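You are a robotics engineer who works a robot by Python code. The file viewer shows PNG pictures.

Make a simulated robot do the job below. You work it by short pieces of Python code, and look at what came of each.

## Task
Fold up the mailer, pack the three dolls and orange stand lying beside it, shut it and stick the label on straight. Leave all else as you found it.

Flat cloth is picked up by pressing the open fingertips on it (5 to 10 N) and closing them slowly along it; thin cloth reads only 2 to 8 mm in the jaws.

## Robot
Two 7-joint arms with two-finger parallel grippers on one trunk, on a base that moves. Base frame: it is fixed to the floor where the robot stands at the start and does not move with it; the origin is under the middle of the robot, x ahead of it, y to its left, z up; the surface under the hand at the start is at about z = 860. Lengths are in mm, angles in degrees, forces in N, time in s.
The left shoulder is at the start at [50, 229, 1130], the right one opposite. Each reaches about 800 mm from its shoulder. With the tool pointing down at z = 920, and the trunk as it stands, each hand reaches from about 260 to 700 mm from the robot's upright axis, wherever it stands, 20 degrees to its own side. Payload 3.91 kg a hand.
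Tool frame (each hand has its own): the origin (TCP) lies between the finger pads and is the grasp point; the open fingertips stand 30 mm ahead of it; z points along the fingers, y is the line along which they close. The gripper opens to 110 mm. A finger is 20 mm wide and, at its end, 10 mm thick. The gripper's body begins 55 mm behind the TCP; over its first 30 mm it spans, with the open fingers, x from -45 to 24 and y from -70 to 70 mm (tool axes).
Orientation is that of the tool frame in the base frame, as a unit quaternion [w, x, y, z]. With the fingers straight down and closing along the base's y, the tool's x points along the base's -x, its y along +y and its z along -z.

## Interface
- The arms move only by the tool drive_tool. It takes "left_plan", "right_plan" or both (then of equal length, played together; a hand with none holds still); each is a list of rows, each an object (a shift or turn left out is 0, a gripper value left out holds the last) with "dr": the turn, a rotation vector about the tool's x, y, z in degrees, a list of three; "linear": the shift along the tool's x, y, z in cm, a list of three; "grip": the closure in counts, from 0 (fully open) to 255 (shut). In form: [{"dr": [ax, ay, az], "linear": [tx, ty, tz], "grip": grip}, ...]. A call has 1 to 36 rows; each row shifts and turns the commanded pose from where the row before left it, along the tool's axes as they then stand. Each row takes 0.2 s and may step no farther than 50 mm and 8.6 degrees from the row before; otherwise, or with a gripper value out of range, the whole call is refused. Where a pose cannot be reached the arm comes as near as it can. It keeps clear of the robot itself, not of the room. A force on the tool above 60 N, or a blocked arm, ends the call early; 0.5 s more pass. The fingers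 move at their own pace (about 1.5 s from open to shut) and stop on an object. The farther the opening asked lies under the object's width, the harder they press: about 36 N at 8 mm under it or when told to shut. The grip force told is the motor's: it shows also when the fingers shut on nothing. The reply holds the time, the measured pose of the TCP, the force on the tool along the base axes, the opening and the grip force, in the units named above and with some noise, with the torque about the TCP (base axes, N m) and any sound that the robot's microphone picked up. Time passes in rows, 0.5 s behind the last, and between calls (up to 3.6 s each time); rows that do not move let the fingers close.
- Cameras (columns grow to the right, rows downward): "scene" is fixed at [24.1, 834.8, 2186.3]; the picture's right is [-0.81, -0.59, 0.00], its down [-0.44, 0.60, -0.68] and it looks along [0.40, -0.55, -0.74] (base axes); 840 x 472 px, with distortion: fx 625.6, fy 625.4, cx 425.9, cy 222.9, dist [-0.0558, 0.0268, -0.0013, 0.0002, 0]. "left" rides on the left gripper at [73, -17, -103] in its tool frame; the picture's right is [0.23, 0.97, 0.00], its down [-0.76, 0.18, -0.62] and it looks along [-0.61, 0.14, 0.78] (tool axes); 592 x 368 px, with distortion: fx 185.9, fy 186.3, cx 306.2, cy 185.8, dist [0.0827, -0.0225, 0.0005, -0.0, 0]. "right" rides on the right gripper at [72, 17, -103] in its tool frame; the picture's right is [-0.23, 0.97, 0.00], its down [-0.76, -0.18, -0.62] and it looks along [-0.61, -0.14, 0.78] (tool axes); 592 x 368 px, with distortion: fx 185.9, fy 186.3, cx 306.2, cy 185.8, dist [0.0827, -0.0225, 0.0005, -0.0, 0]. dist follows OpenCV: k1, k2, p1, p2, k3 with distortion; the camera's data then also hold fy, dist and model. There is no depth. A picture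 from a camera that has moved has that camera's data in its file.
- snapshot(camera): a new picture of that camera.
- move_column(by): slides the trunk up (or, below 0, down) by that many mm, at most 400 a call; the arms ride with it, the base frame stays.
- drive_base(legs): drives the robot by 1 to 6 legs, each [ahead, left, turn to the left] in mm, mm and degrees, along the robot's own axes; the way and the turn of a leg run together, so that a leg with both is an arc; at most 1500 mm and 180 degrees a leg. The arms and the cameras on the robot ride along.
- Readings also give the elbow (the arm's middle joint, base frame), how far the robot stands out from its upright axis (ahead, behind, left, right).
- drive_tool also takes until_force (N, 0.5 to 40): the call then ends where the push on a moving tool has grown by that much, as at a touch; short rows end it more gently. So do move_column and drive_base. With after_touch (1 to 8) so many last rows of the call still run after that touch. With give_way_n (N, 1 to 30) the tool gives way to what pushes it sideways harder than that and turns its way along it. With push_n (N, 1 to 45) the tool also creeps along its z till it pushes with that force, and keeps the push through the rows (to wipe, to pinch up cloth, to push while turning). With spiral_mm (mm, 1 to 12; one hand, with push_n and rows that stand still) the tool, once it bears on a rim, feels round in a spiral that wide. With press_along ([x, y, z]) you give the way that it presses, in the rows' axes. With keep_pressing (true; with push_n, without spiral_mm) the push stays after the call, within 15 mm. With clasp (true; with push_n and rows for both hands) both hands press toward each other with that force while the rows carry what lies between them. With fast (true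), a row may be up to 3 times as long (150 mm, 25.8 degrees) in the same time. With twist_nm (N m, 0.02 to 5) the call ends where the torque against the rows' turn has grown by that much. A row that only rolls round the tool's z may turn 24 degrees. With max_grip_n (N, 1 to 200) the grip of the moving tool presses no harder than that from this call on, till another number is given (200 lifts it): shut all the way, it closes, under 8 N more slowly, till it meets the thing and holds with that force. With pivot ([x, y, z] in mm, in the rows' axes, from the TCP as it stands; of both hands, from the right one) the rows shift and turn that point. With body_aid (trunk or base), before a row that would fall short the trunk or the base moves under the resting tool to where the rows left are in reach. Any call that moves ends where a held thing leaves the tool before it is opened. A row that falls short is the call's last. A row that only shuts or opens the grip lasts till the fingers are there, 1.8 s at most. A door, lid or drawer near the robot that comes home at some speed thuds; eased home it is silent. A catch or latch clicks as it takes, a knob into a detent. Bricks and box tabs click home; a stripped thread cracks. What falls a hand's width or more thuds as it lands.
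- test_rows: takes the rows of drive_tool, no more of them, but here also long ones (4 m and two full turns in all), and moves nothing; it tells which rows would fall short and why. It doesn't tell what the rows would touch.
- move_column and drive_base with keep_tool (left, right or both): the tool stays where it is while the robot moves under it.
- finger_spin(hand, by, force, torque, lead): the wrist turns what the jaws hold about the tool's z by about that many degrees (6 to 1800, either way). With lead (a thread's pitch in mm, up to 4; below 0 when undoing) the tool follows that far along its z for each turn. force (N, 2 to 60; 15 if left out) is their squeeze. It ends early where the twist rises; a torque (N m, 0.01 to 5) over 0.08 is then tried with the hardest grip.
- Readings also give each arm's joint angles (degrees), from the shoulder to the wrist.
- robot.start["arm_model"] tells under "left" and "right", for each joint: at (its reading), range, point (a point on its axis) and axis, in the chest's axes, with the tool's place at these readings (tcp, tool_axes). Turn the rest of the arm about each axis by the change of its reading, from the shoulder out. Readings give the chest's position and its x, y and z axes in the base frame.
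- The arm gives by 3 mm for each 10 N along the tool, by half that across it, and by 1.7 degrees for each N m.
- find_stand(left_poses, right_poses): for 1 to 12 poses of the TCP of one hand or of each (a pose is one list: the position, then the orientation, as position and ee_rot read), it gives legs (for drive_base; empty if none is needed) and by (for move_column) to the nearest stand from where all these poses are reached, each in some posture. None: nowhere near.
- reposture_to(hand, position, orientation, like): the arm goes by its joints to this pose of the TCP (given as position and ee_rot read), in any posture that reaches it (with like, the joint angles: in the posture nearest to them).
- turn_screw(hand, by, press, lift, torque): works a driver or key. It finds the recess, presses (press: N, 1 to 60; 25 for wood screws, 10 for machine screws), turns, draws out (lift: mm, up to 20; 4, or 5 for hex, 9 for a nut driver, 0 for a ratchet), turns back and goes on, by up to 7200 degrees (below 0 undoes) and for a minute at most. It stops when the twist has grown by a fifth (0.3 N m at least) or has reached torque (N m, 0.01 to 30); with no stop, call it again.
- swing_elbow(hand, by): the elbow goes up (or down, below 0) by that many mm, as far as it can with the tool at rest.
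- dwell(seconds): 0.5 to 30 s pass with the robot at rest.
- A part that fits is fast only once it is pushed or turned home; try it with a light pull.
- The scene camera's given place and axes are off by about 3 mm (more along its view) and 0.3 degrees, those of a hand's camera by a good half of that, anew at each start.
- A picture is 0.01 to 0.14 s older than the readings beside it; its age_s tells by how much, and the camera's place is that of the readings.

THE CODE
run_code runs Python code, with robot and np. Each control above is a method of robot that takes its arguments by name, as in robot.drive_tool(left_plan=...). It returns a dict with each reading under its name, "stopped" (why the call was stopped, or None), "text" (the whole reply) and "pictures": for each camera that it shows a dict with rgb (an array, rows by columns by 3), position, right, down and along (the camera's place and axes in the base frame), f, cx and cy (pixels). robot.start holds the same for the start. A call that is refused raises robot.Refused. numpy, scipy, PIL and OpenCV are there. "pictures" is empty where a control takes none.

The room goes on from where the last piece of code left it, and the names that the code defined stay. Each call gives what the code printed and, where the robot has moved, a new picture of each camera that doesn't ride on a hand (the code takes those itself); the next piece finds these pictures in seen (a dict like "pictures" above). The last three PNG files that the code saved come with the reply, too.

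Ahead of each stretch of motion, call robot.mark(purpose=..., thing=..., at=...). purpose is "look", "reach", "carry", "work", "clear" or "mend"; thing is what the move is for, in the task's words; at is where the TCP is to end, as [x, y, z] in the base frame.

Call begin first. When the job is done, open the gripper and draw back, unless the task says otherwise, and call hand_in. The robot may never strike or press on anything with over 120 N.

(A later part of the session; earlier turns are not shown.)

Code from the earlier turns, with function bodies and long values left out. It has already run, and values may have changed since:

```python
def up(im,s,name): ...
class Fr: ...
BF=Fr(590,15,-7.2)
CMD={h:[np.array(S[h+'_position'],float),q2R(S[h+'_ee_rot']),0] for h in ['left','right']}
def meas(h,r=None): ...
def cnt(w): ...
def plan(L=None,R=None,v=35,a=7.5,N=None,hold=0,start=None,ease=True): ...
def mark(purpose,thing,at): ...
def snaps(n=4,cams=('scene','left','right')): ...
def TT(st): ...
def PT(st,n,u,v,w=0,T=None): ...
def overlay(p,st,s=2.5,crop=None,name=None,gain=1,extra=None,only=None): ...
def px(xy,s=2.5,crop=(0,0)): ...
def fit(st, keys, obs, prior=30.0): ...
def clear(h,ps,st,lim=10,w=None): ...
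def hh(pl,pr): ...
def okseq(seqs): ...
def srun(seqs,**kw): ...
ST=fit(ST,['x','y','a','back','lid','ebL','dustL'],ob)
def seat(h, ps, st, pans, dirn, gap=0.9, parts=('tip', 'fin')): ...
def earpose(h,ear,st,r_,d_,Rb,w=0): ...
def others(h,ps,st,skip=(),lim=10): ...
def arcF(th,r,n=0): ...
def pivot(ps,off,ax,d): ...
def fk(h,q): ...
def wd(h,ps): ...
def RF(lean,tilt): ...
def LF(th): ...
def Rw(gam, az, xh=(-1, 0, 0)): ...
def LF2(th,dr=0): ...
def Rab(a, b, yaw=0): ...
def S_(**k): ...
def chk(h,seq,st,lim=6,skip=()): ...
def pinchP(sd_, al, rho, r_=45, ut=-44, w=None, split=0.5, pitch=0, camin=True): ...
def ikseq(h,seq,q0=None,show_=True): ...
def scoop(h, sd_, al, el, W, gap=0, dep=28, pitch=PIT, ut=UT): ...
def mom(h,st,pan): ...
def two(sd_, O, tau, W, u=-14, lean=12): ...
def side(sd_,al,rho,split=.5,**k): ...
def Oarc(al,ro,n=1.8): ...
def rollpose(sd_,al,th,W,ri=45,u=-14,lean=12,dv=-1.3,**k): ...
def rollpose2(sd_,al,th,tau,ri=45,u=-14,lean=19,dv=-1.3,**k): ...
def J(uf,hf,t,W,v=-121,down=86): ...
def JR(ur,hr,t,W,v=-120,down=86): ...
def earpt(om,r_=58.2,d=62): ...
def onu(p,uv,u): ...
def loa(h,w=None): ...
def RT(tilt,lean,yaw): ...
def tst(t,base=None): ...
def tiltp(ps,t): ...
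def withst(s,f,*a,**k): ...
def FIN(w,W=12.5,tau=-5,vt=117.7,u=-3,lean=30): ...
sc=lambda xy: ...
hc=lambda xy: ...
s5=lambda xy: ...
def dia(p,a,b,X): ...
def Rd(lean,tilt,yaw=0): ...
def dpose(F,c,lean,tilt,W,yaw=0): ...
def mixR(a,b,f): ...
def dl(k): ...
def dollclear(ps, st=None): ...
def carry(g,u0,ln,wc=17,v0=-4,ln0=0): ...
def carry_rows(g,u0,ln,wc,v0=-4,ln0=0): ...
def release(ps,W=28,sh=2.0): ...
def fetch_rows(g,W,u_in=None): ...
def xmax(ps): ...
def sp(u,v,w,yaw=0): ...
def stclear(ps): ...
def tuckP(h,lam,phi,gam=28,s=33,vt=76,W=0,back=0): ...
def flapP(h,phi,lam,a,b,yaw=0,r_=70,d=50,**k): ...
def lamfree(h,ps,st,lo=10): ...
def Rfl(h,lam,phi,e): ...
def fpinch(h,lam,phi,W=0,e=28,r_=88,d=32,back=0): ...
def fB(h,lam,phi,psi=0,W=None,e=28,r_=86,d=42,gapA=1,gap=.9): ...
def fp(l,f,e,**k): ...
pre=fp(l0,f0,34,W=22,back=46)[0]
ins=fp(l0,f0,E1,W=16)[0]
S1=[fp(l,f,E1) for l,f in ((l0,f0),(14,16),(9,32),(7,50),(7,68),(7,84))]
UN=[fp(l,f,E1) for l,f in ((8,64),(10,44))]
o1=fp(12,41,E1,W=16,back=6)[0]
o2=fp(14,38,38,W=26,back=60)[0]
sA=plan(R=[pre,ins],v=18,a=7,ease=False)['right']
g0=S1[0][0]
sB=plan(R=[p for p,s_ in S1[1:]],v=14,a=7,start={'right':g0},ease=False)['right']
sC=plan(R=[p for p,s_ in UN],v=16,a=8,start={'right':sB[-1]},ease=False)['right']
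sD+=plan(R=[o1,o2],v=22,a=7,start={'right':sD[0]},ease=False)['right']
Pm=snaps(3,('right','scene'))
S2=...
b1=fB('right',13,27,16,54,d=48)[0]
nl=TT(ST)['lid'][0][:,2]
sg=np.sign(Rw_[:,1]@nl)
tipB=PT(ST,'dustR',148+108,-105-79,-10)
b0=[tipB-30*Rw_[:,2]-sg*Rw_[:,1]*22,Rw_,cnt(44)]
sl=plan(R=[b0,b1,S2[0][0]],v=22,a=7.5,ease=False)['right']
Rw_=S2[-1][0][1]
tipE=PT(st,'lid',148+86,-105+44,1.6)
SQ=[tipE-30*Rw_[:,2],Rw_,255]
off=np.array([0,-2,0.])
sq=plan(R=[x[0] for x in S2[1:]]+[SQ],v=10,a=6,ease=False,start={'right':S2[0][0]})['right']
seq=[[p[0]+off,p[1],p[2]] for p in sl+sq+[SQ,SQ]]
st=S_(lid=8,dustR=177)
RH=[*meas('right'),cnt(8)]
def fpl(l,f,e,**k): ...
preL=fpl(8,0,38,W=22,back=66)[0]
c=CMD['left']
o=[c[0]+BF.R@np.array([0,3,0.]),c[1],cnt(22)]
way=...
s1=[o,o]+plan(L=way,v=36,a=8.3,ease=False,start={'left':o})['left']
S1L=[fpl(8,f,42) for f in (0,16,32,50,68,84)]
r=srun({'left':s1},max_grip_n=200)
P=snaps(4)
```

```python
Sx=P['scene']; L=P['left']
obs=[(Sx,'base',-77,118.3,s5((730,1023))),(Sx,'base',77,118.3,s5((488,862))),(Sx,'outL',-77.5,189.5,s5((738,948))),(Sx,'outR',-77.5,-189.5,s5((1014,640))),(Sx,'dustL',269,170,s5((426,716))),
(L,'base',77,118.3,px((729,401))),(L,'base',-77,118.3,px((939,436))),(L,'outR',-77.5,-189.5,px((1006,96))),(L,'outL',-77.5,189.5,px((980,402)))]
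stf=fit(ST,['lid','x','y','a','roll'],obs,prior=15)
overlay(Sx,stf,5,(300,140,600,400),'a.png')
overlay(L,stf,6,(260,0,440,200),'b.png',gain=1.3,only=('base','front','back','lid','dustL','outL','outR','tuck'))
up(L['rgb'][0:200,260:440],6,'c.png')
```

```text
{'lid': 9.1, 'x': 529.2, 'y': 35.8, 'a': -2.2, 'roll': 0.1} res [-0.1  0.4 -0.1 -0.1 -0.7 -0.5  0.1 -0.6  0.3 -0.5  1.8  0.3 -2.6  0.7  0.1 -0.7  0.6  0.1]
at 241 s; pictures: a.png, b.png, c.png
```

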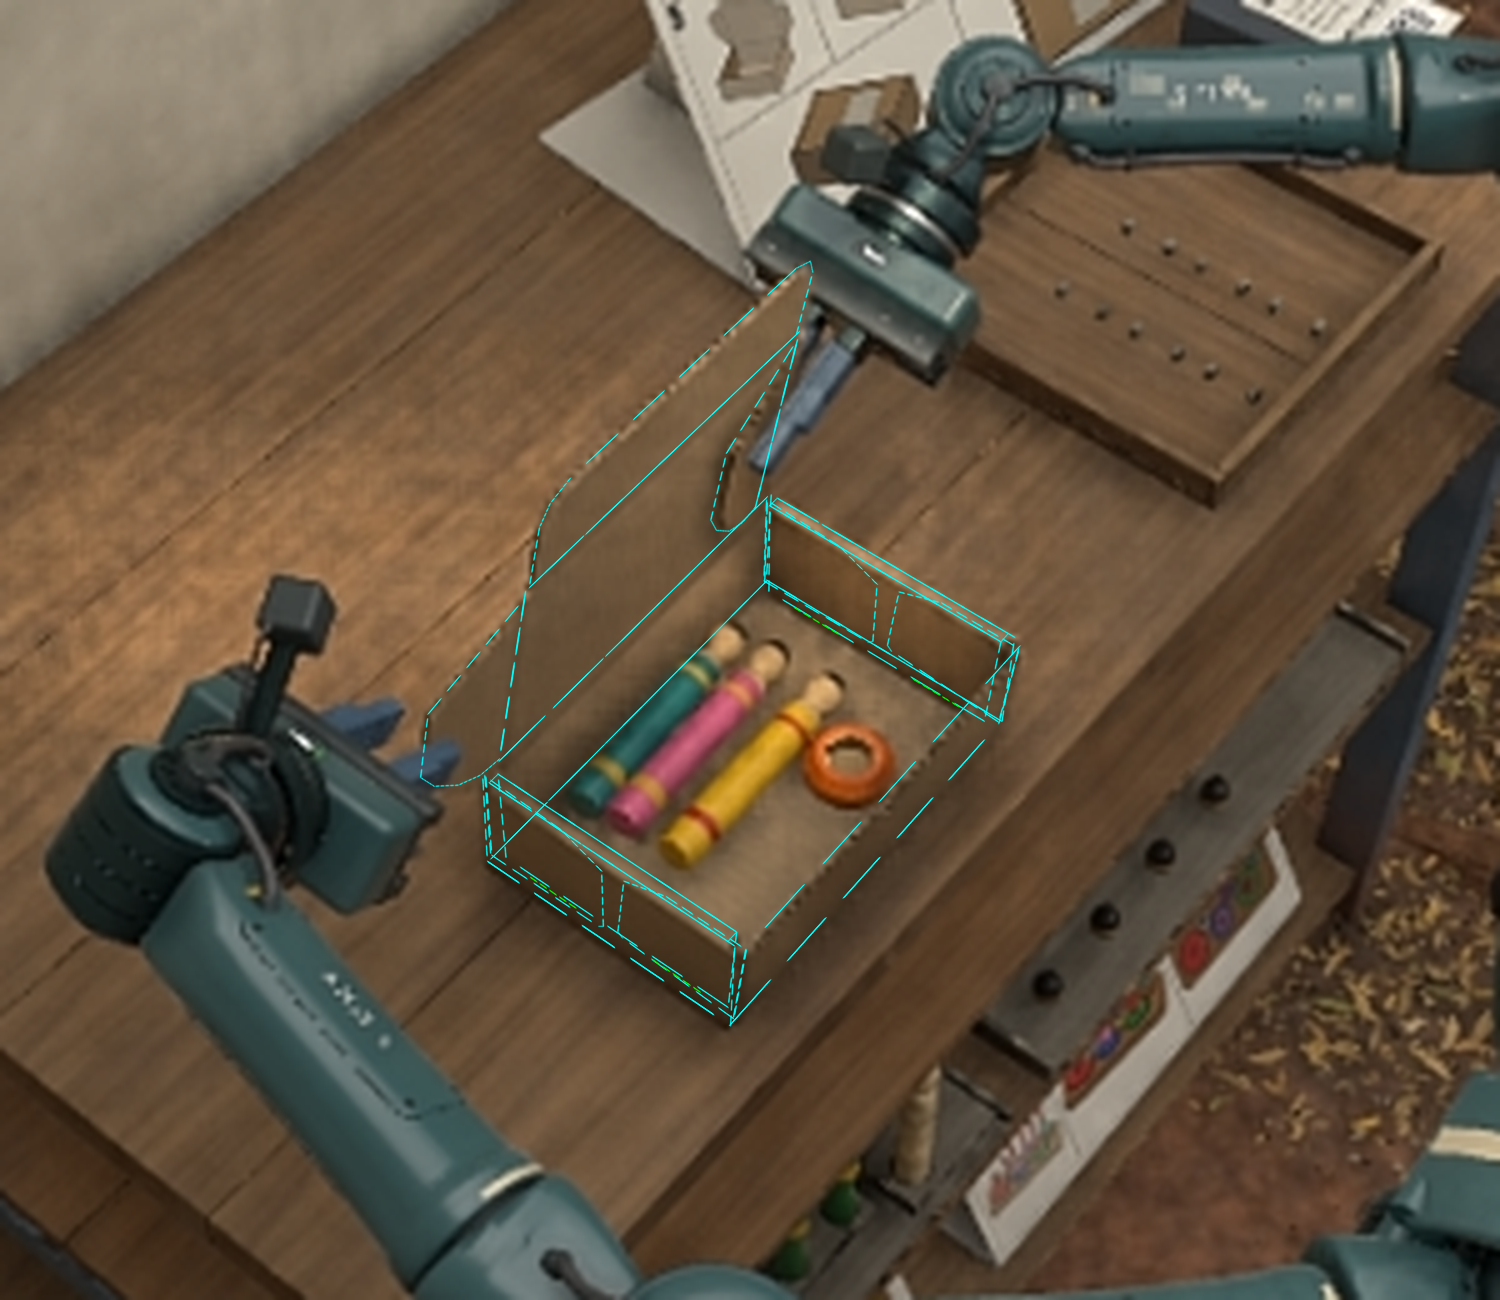

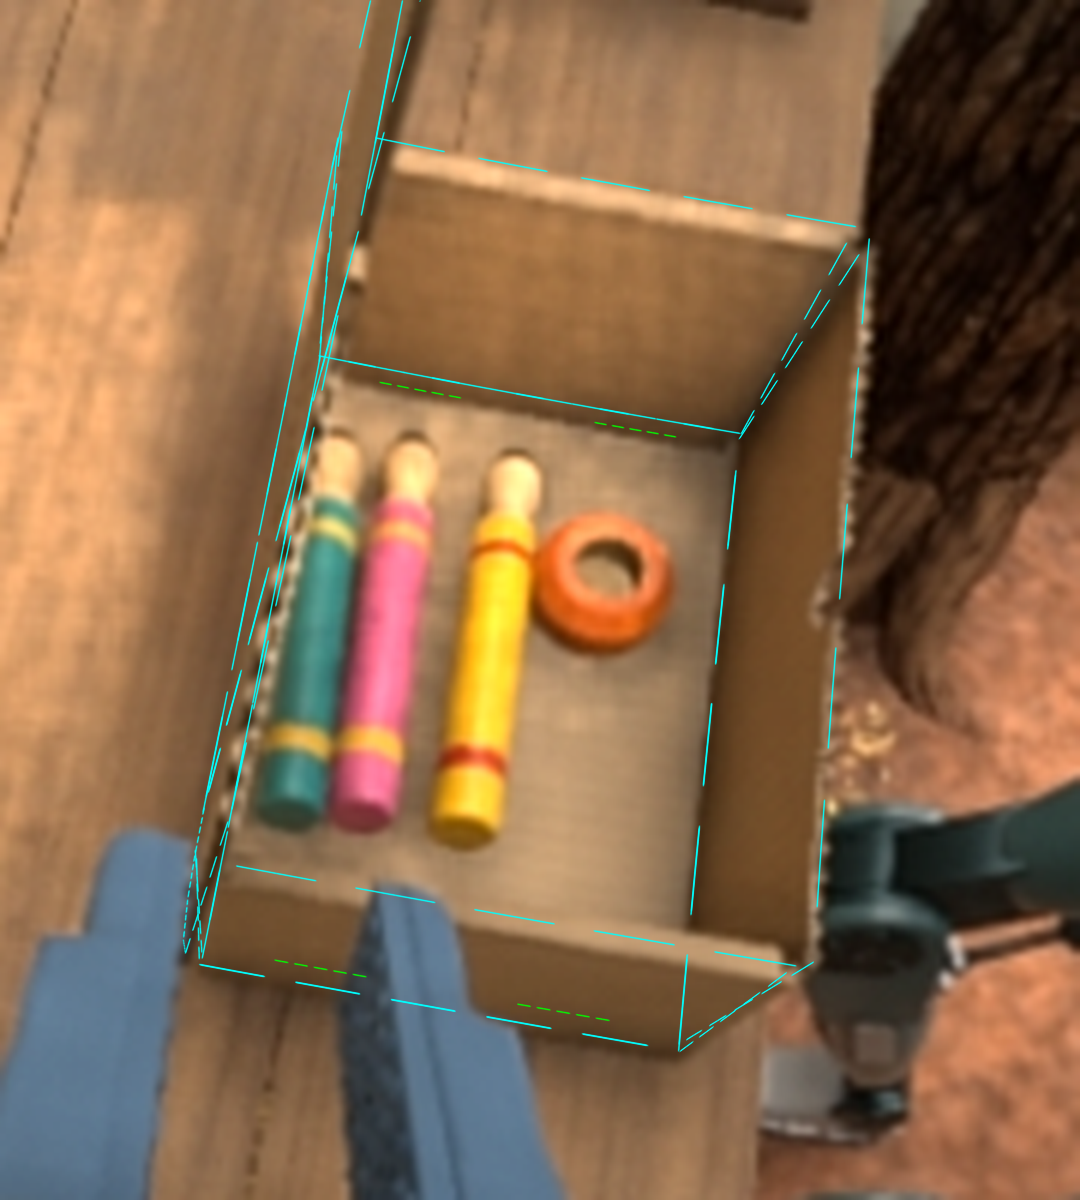

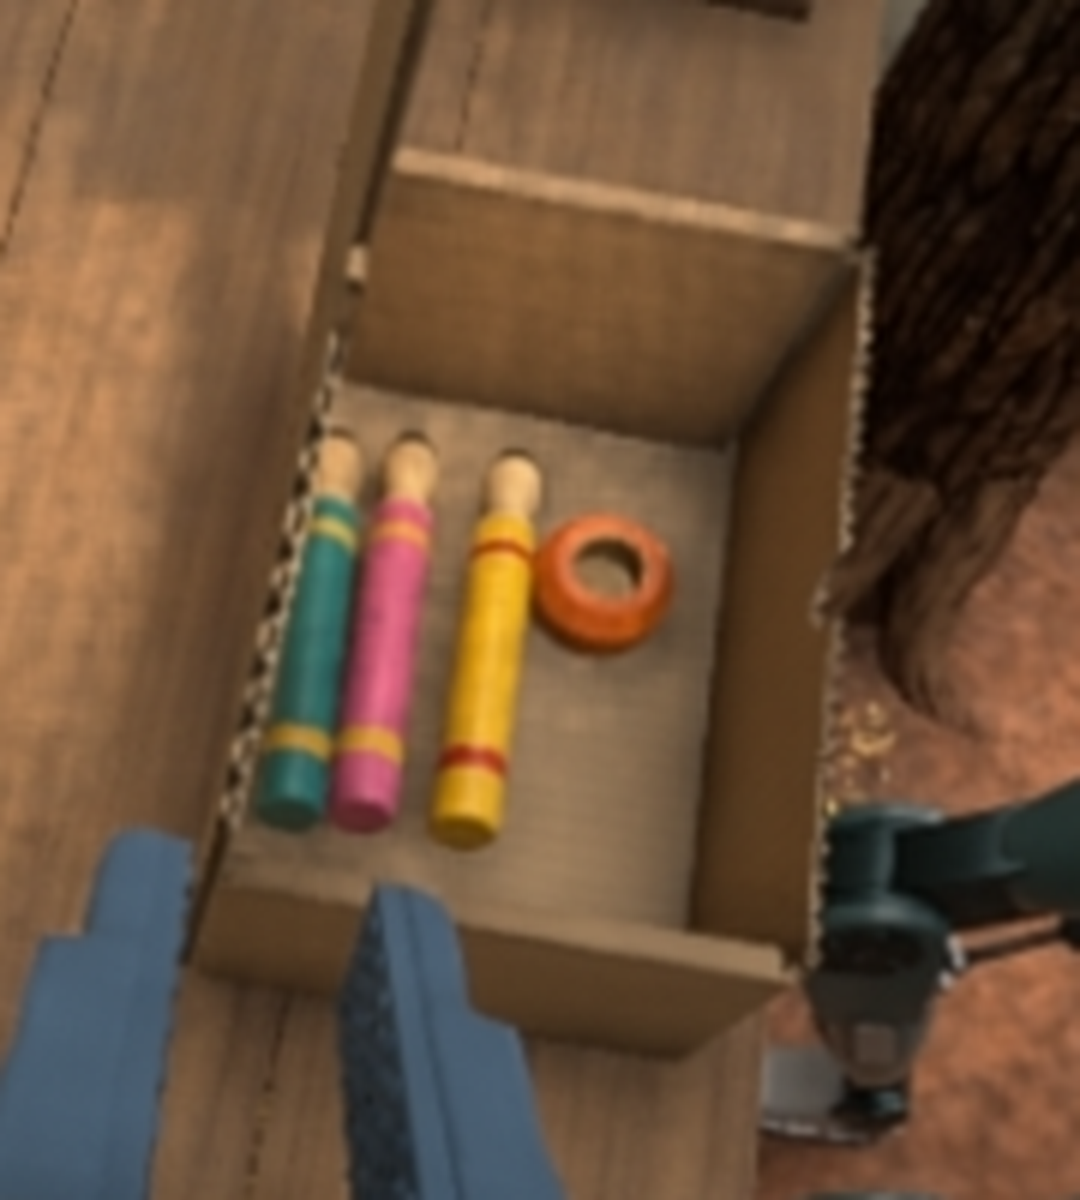

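```python
ST.update(x=529,y=36,a=-2.2,lid=10.3,roll=0); BF.set(ST['x'],ST['y'],ST['a'],862); l0=10.3
offL=np.array([-1.5,-1.5,0.])
def oL(p): return [p[0]+offL,p[1],p[2]]
pre=fpl(l0,0,39,W=22,back=50)[0]; ins=fpl(l0,0,42,W=16)[0]
S1=[fpl(l0,f,42) for f in (0,16,32,50,68,84)]; UN=[fpl(l0,f,42) for f in (64,44)]
o1=fpl(l0,41,42,W=16,back=6)[0]; o2=fpl(l0,39,38,W=26,back=60)[0]
sA=plan(L=[oL(pre),oL(ins)],v=18,a=7,ease=False)['left']; g0=oL(S1[0][0])
sB=plan(L=[oL(p) for p,s_ in S1[1:]],v=14,a=7,start={'left':g0},ease=False)['left']
sC=plan(L=[oL(p) for p,s_ in UN],v=16,a=8,start={'left':sB[-1]},ease=False)['left']
sD=[[sC[-1][0],sC[-1][1],cnt(12)]]; sD+=plan(L=[oL(o1),oL(o2)],v=22,a=7,start={'left':sD[0]},ease=False)['left']
RH=[*meas('right'),cnt(8)]
print(min(hh(p,RH)[0] for p in sA+sB),[others('left',p,s_,('dustL',),15) for p,s_ in S1],okseq({'left':sA+sB+sC+sD}))
mark('reach','left dust flap of the mailer',g0[0])
r=srun({'left':sA+[g0,g0]})
assert not r['stopped'] and 1.2<r['left_gripper_width']<4
mark('work','left dust flap of the mailer',sB[-1][0])
r=srun({'left':sB+[sB[-1]]})
assert not r['stopped']
mark('clear','left dust flap of the mailer',o2[0])
r=srun({'left':sC+sD})
st=S_(dustL=40)
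P=snaps(4)
overlay(P['scene'],st,5,(300,140,600,400),'a.png')
overlay(P['left'],st,2.5,name='c.png',gain=1.2);
```

```text
(139.0, 'body', 'tip-') [[], [], [], [], [], []] True
t 242.7 stopped: None {}
left tipB [ 62.9 138.1 155.7] err [-0.1  2.8  0. ] rot 0.9 F [0.6, -1.0, -0.2] w 2.1 gf 35.9 q [92.4, 41.9, -87.7, 62.1, -45.5, 73.8, -80.4]
right tipB [ 58.7 -65.  157.2] err [-0.8  3.2 -0.6] rot 0.7 F [-1.4, -0.2, -1.3] w 7.3 gf 36.0 q [90.2, 34.2, -91.7, 70.5, -33.5, 54.0, -78.1]
  > left joints allow a turn about the tool's z of: [90.0, -270.0]
t 245.7 stopped: None {}
left tipB [ 33.  109.3 153.3] err [1.3 2.4 2.8] rot 0.3 F [2.0, 2.7, 1.4] w 2.1 gf 36.9 q [101.3, 47.7, -102.9, 120.4, -142.9, 64.2, 81.3]
right tipB [ 59.5 -67.7 157.2] err [-0.   0.4 -0.8] rot 1.0 F [-1.3, -1.1, -1.1] w 7.3 gf 35.7 q [89.6, 34.2, -91.4, 70.2, -33.2, 54.4, -79.0]
  > left joints allow a turn about the tool's z of: [290.0, -140.0]
t 248.4 stopped: None {}
left tipB [  9.  168.1 183.2] err [ 1.1  2.9 -0.8] rot 0.6 F [-0.4, 0.1, -0.1] w 25.9 gf 0.1 q [107.5, 69.6, -105.1, 108.5, -67.7, 32.8, -27.1]
right tipB [ 60.6 -66.5 158.3] err [1.  1.6 0.5] rot 0.4 F [0.5, 0.1, 0.0] w 7.3 gf 35.8 q [90.1, 34.2, -91.8, 70.5, -33.4, 54.0, -77.9]
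  > left joints allow a turn about the tool's z of: [150.0, -220.0]
at 248 s; pictures: scene, a.png, c.png
```

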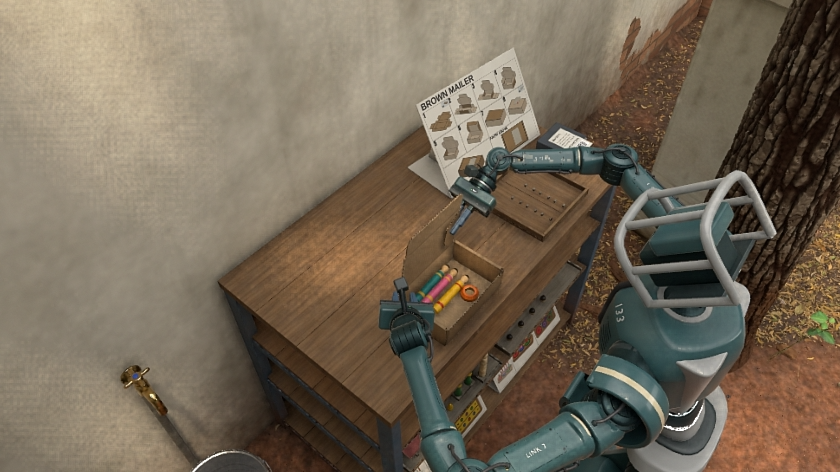

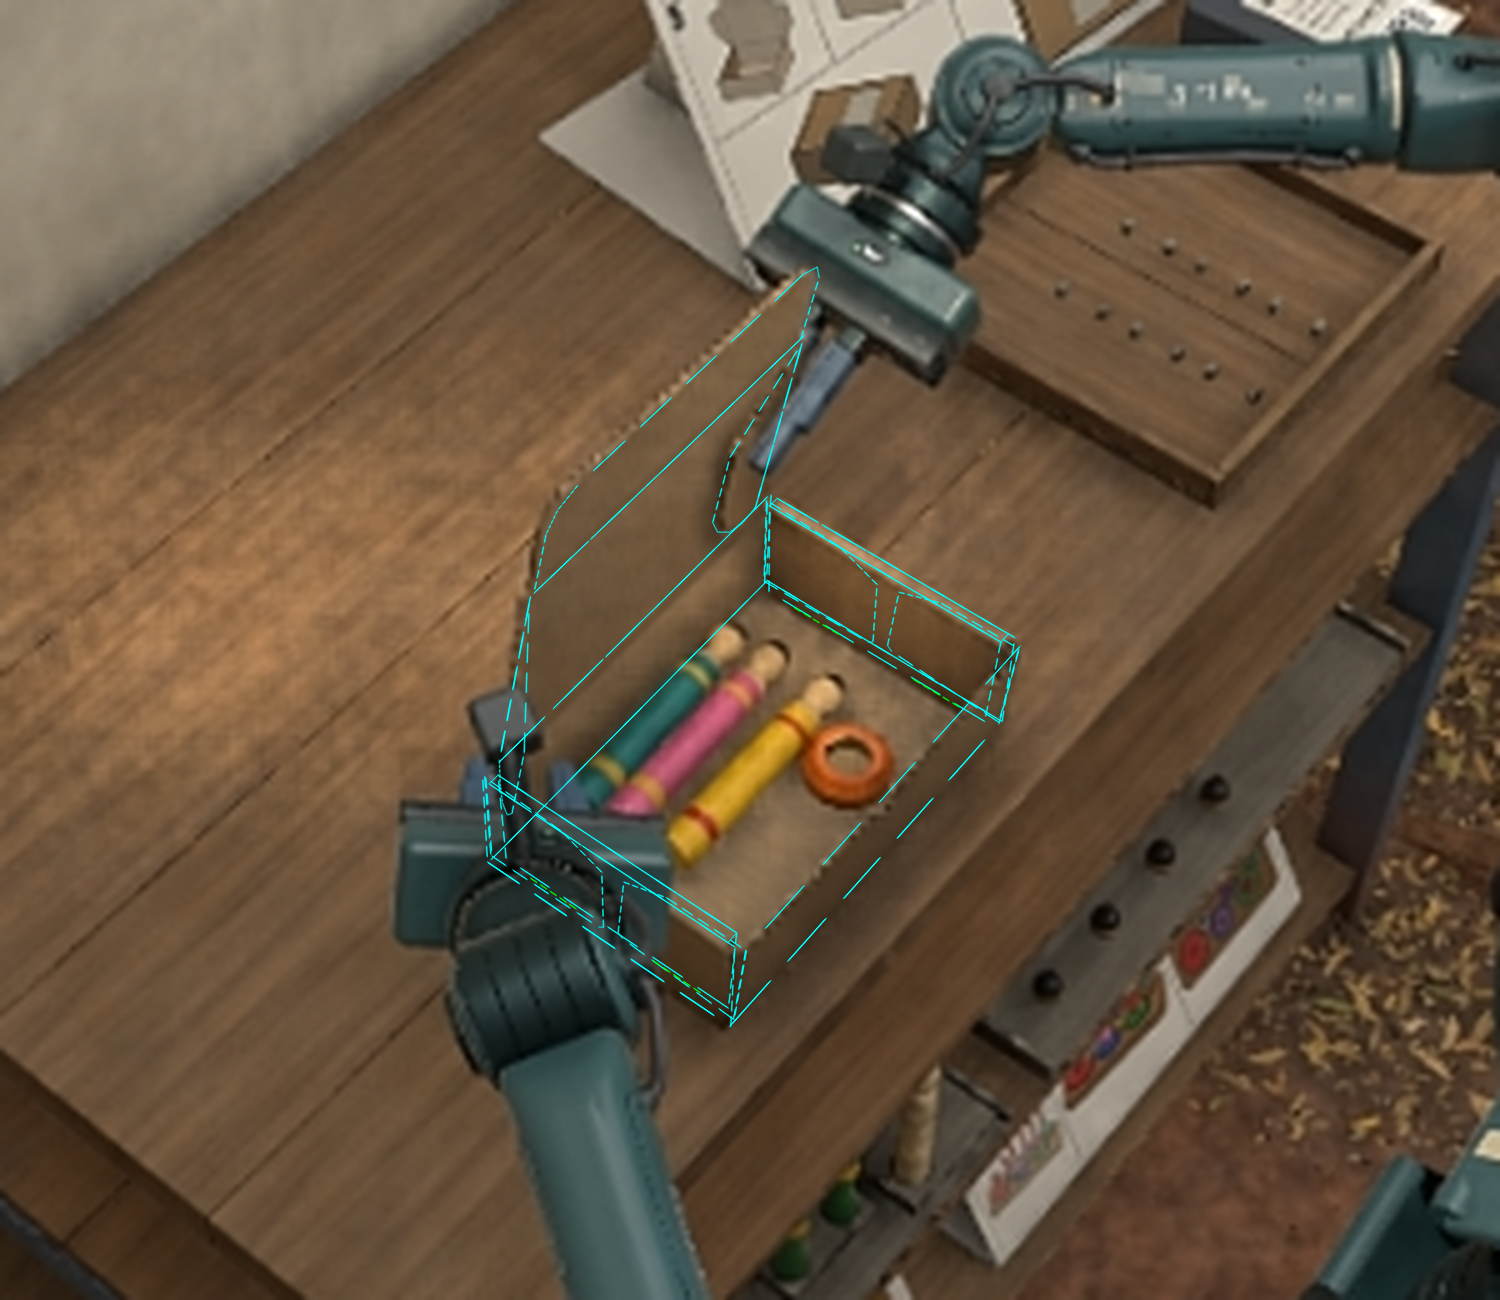

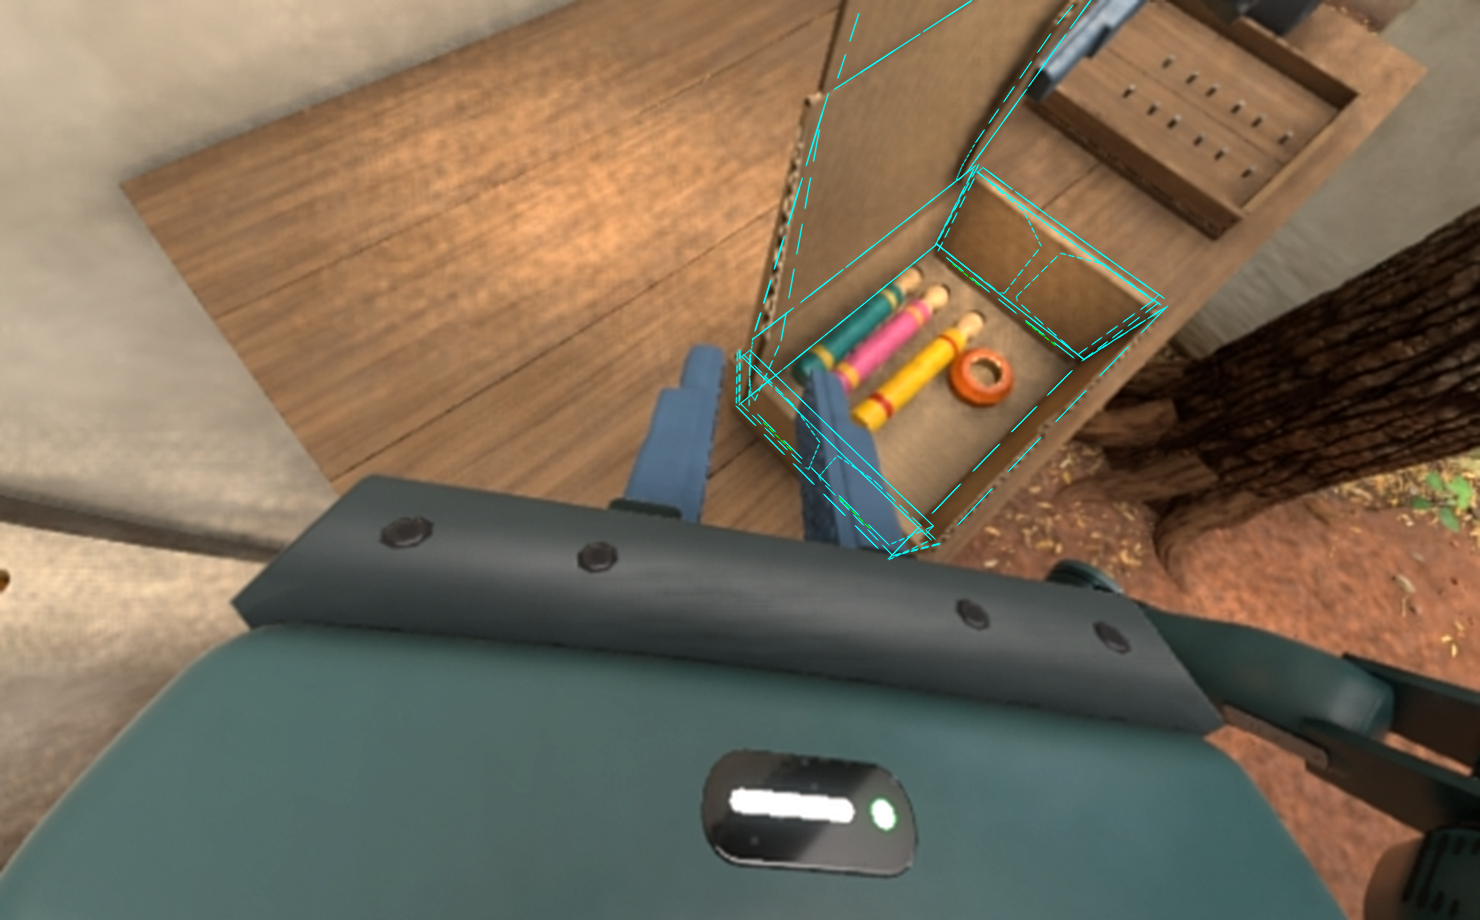

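```python
ST.update(lid=9.4,dustL=39); l0=9.4
S2L=[fB('left',l0,f,psi,W) for f,psi,W in ((39,12,54),(57,6,54),(74,2,53),(90,0,52),(106,0,None),(122,0,None),(138,0,None),(153,0,None),(166,0,None))]
b1=fB('left',l0,26,16,54,d=48)[0]
Rw_=Rfl('left',l0,26,33); nl=TT(ST)['lid'][0][:,2]; sg=np.sign(Rw_[:,1]@nl)
tipB=PT(ST,'dustL',148+108,105+80,-10); b0=[tipB-30*Rw_[:,2]-sg*Rw_[:,1]*22,Rw_,cnt(44)]
sl=plan(L=[b0,b1,S2L[0][0]],v=22,a=7.5,ease=False)['left']
print([clear('left',p,ST,12)[:1] for p in sl])
Rw_=S2L[-1][0][1]; tipE=PT(ST,'lid',148+86,105-43,2.3); SQL=[tipE-30*Rw_[:,2],Rw_,255]
sq=plan(L=[x[0] for x in S2L[1:]]+[SQL],v=10,a=6,ease=False,start={'left':S2L[0][0]})['left']
offL=np.array([-1,-.5,0.])
seq=[oL(p) for p in sl+sq+[SQL,SQL]]
print([p[2] for p in seq],min(hh(p,RH)[0] for p in seq),max(wd('left',p) for p in seq))
mark('work','left dust flap of the mailer',SQL[0])
r=srun({'left':seq})
st=S_(dustL=172)
P=snaps(4)
overlay(P['scene'],st,5,(300,140,600,400),'a.png')
overlay(P['left'],st,2.5,name='c.png',gain=1.2);
```

```text
[[(10.7, 'tip+', 'dustL', (269, 170))], [(11.8, 'tip+', 'dustL', (265, 170))], [(3.4, 'tip+', 'dustL', (255, 170))], [(8.5, 'tip+', 'dustL', (246, 157))], [(1.0, 'tip+', 'dustL', (242, 149))]]
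[174, 153, 144, 134, 130, 130, 131, 132, 133, 138, 152, 159, 172, 192, 222, 255, 255, 255] (118.1, 'tip-', 'tip+') 539
t 252.1 stopped: None {}
left tipB [ 62.3  67.4 156.9] err [ 0.6  5.9 -0.5] rot 1.0 F [-2.2, 7.9, 0.5] w 7.5 gf 32.1 q [89.3, 37.3, -90.5, 61.7, -30.0, 67.0, -87.5]
right tipB [ 62.2 -69.4 156.8] err [ 2.2 -1.3 -1. ] rot 0.7 F [2.2, -7.3, 0.1] w 7.3 gf 35.8 q [90.1, 34.5, -91.7, 70.3, -33.5, 54.2, -78.2]
  > left joints allow a turn about the tool's z of: [90.0, -280.0]
at 252 s; pictures: scene, a.png, c.png
```

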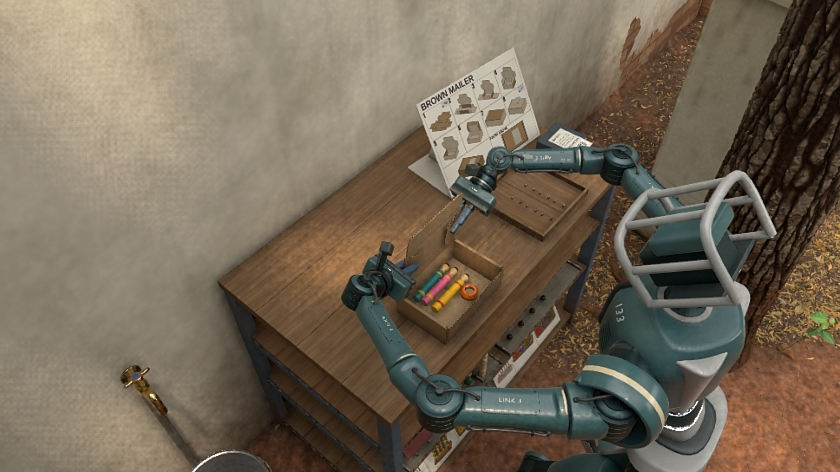

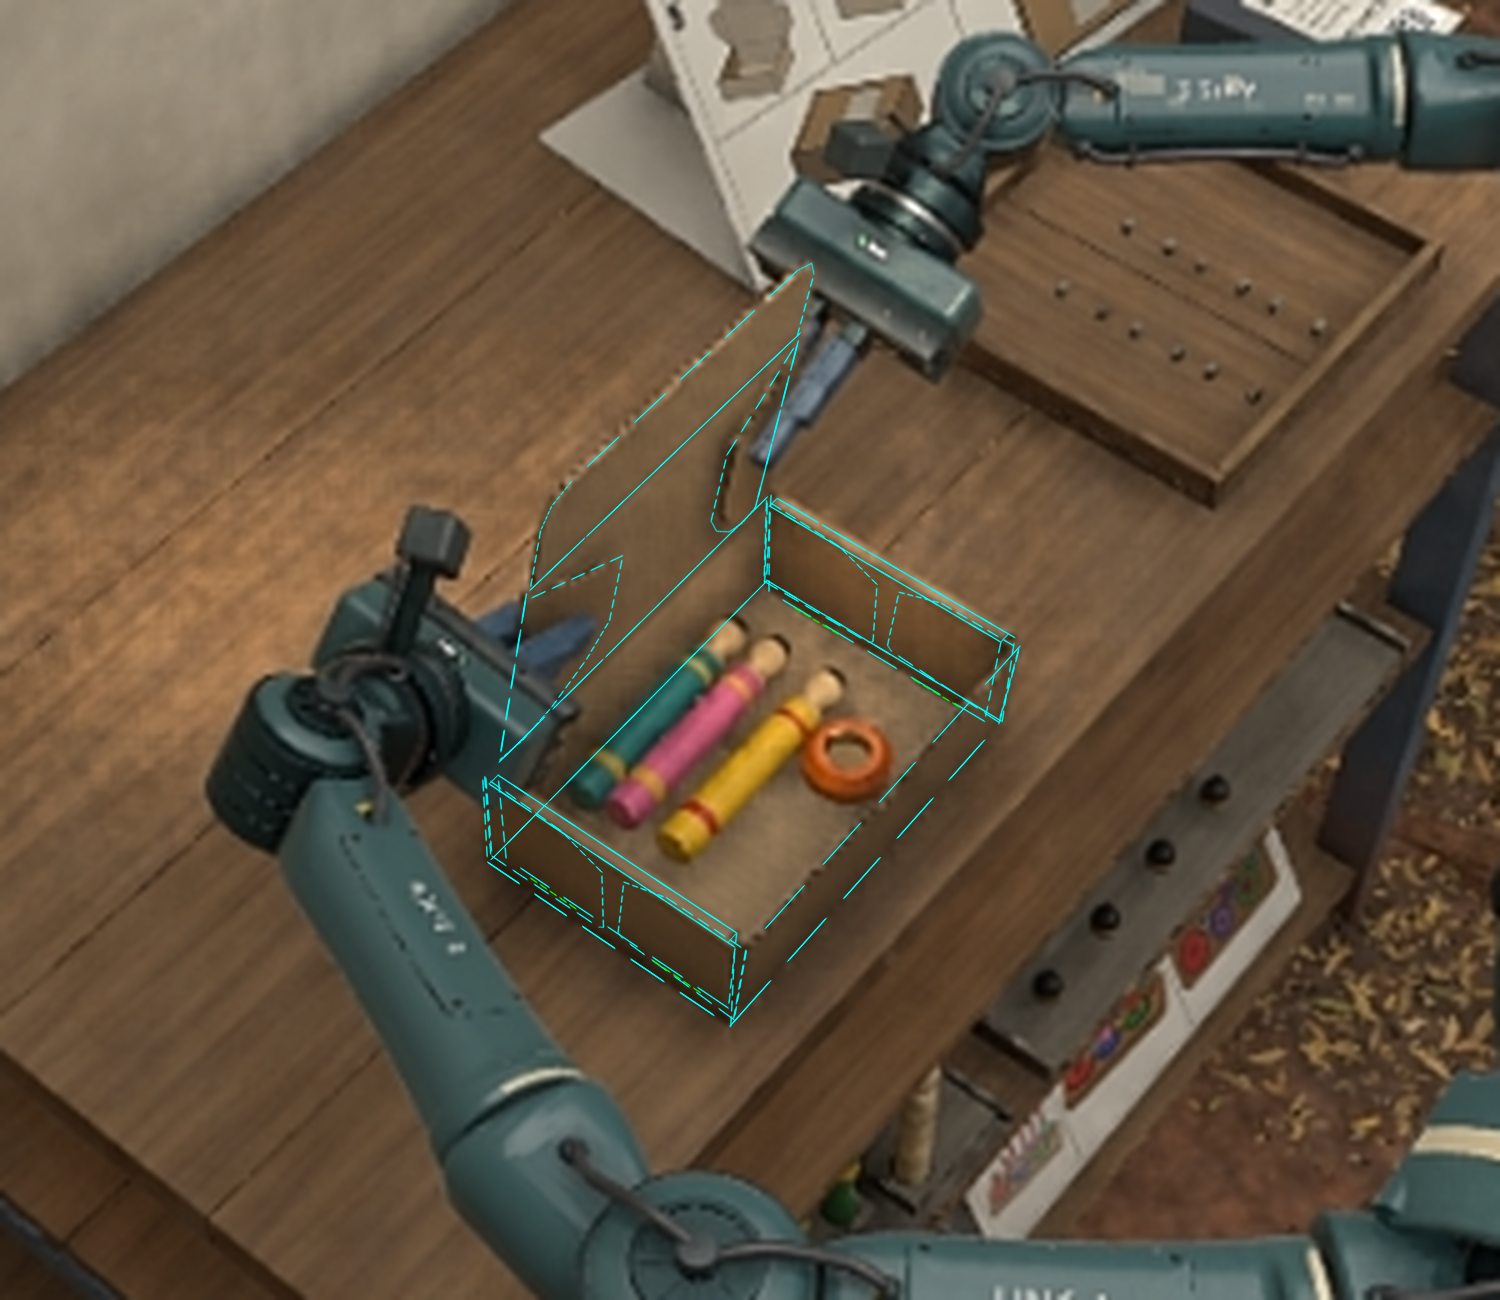

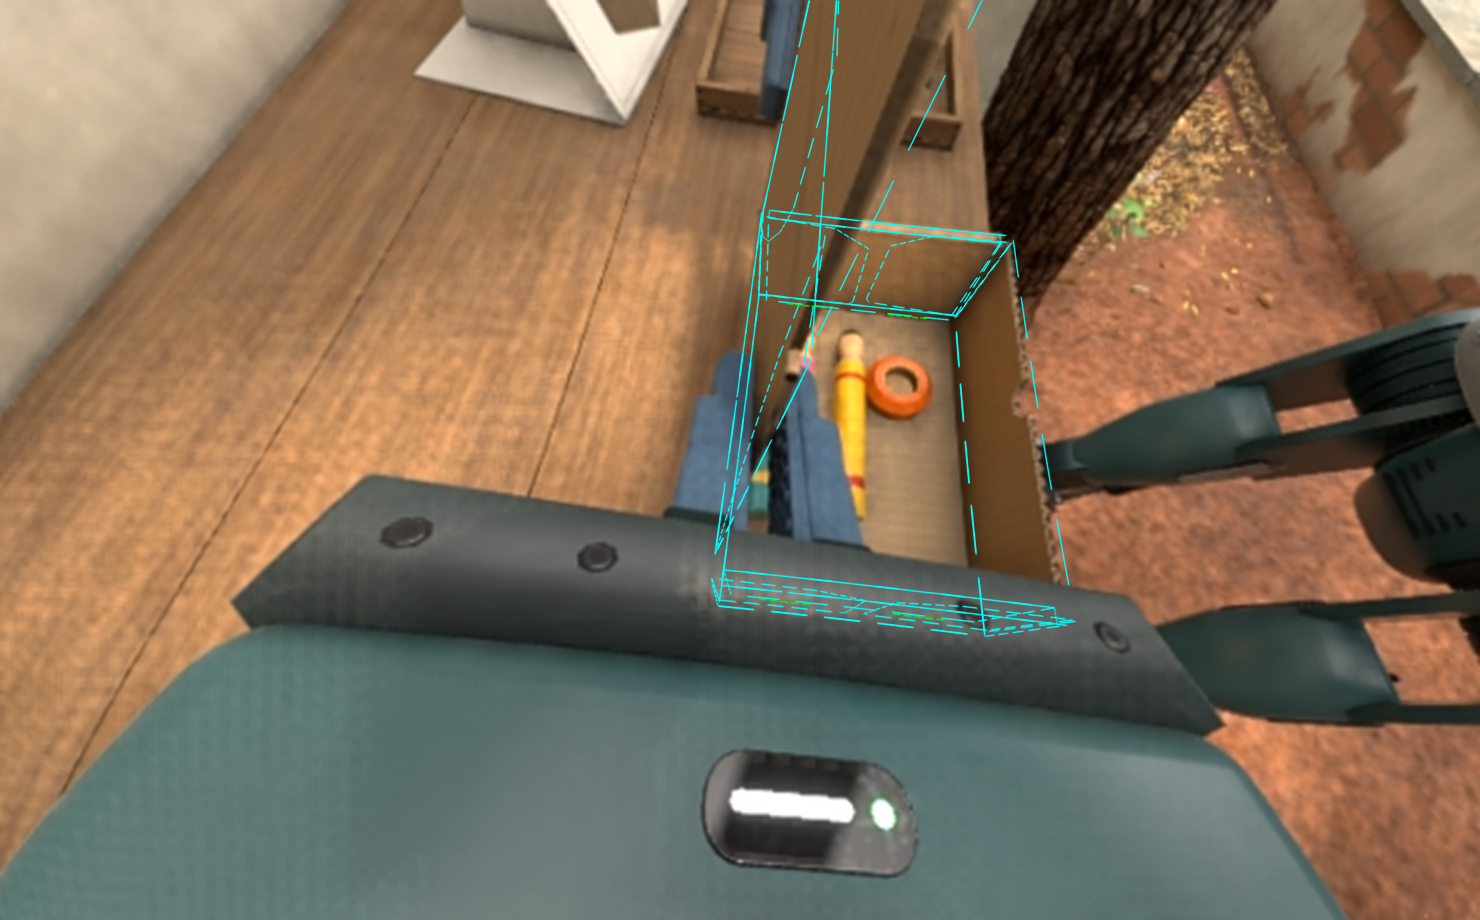

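```python
ST.update(x=530.5,y=34,a=-2.2,lid=9.0,dustL=172,front=86.5); BF.set(ST['x'],ST['y'],ST['a'],862); l0=9.0
LH=[*meas('left'),cnt(8)]
rv=[fB('right',l0,f,0,W,d=39,gapA=4)[0] for f,W in ((163,None),(145,None),(125,None),(103,None),(80,52))]
preT,stT=tuckP('right',l0,.5,25,s=34,vt=76,W=22,back=50)
mid=[BF.W((44,-134,215))-30*preT[1][:,2],preT[1],cnt(34)]
s1=plan(R=rv,v=13,a=7,ease=False)['right']; s2=plan(R=[mid,preT],v=32,a=7,start={'right':s1[-1]})['right']
print([p[2] for p in s1+s2],chk('right',s2,S_(dustR=88),12),max(wd('right',p) for p in s2),okseq({'right':s1+s2}))
mark('clear','right dust flap of the mailer',s1[-1][0])
r=srun({'right':s1})
mark('reach','tuck flap of the mailer',preT[0])
r=srun({'right':s2})
ST.update(dustR=92)
P=snaps(5)
overlay(P['scene'],ST,5,(300,140,600,400),'a.png')
overlay(P['right'],ST,4,(150,0,520,240),'b.png',gain=1.2)
overlay(P['left'],ST,4,(150,0,520,240),'c.png',gain=1.2);
```

```text
[223, 192, 168, 156, 146, 134, 142, 158, 176, 188, 199, 204] [(0, (10.3, 'tip-', 'dustR', (254, -150)))] 516 True
t 253.8 stopped: None {}
left tipB [ 63.2  66.1 157.7] err [2.4 2.5 0.2] rot 0.2 F [-0.3, 0.1, 0.5] w 7.3 gf 31.9 q [89.4, 37.5, -90.6, 62.7, -30.3, 65.3, -86.8]
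right tipB [  55.  -115.4  155.7] err [-0.2  3.2 -0.6] rot 0.3 F [0.5, -0.6, -0.2] w 52.6 gf 0.0 q [89.1, 41.9, -90.5, 74.5, -33.8, 55.4, -79.5]
  > right joints allow a turn about the tool's z of: [280.0, -100.0]
t 255.9 stopped: None {}
left tipB [ 63.4  66.  157.7] err [2.5 2.4 0.2] rot 0.4 F [0.8, 0.0, -2.1] w 7.3 gf 31.7 q [88.9, 37.5, -90.7, 62.7, -30.3, 65.0, -87.2]
right tipB [  49.  -117.6  276.1] err [-0.1  3.8  0.4] rot 0.4 F [0.2, -0.4, -0.6] w 22.0 gf 0.0 q [98.4, 41.8, -86.1, 72.6, -32.6, 62.6, -70.9]
  > right joints allow a turn about the tool's z of: [270.0, -110.0]
at 256 s; pictures: scene, a.png, b.png, c.png
```

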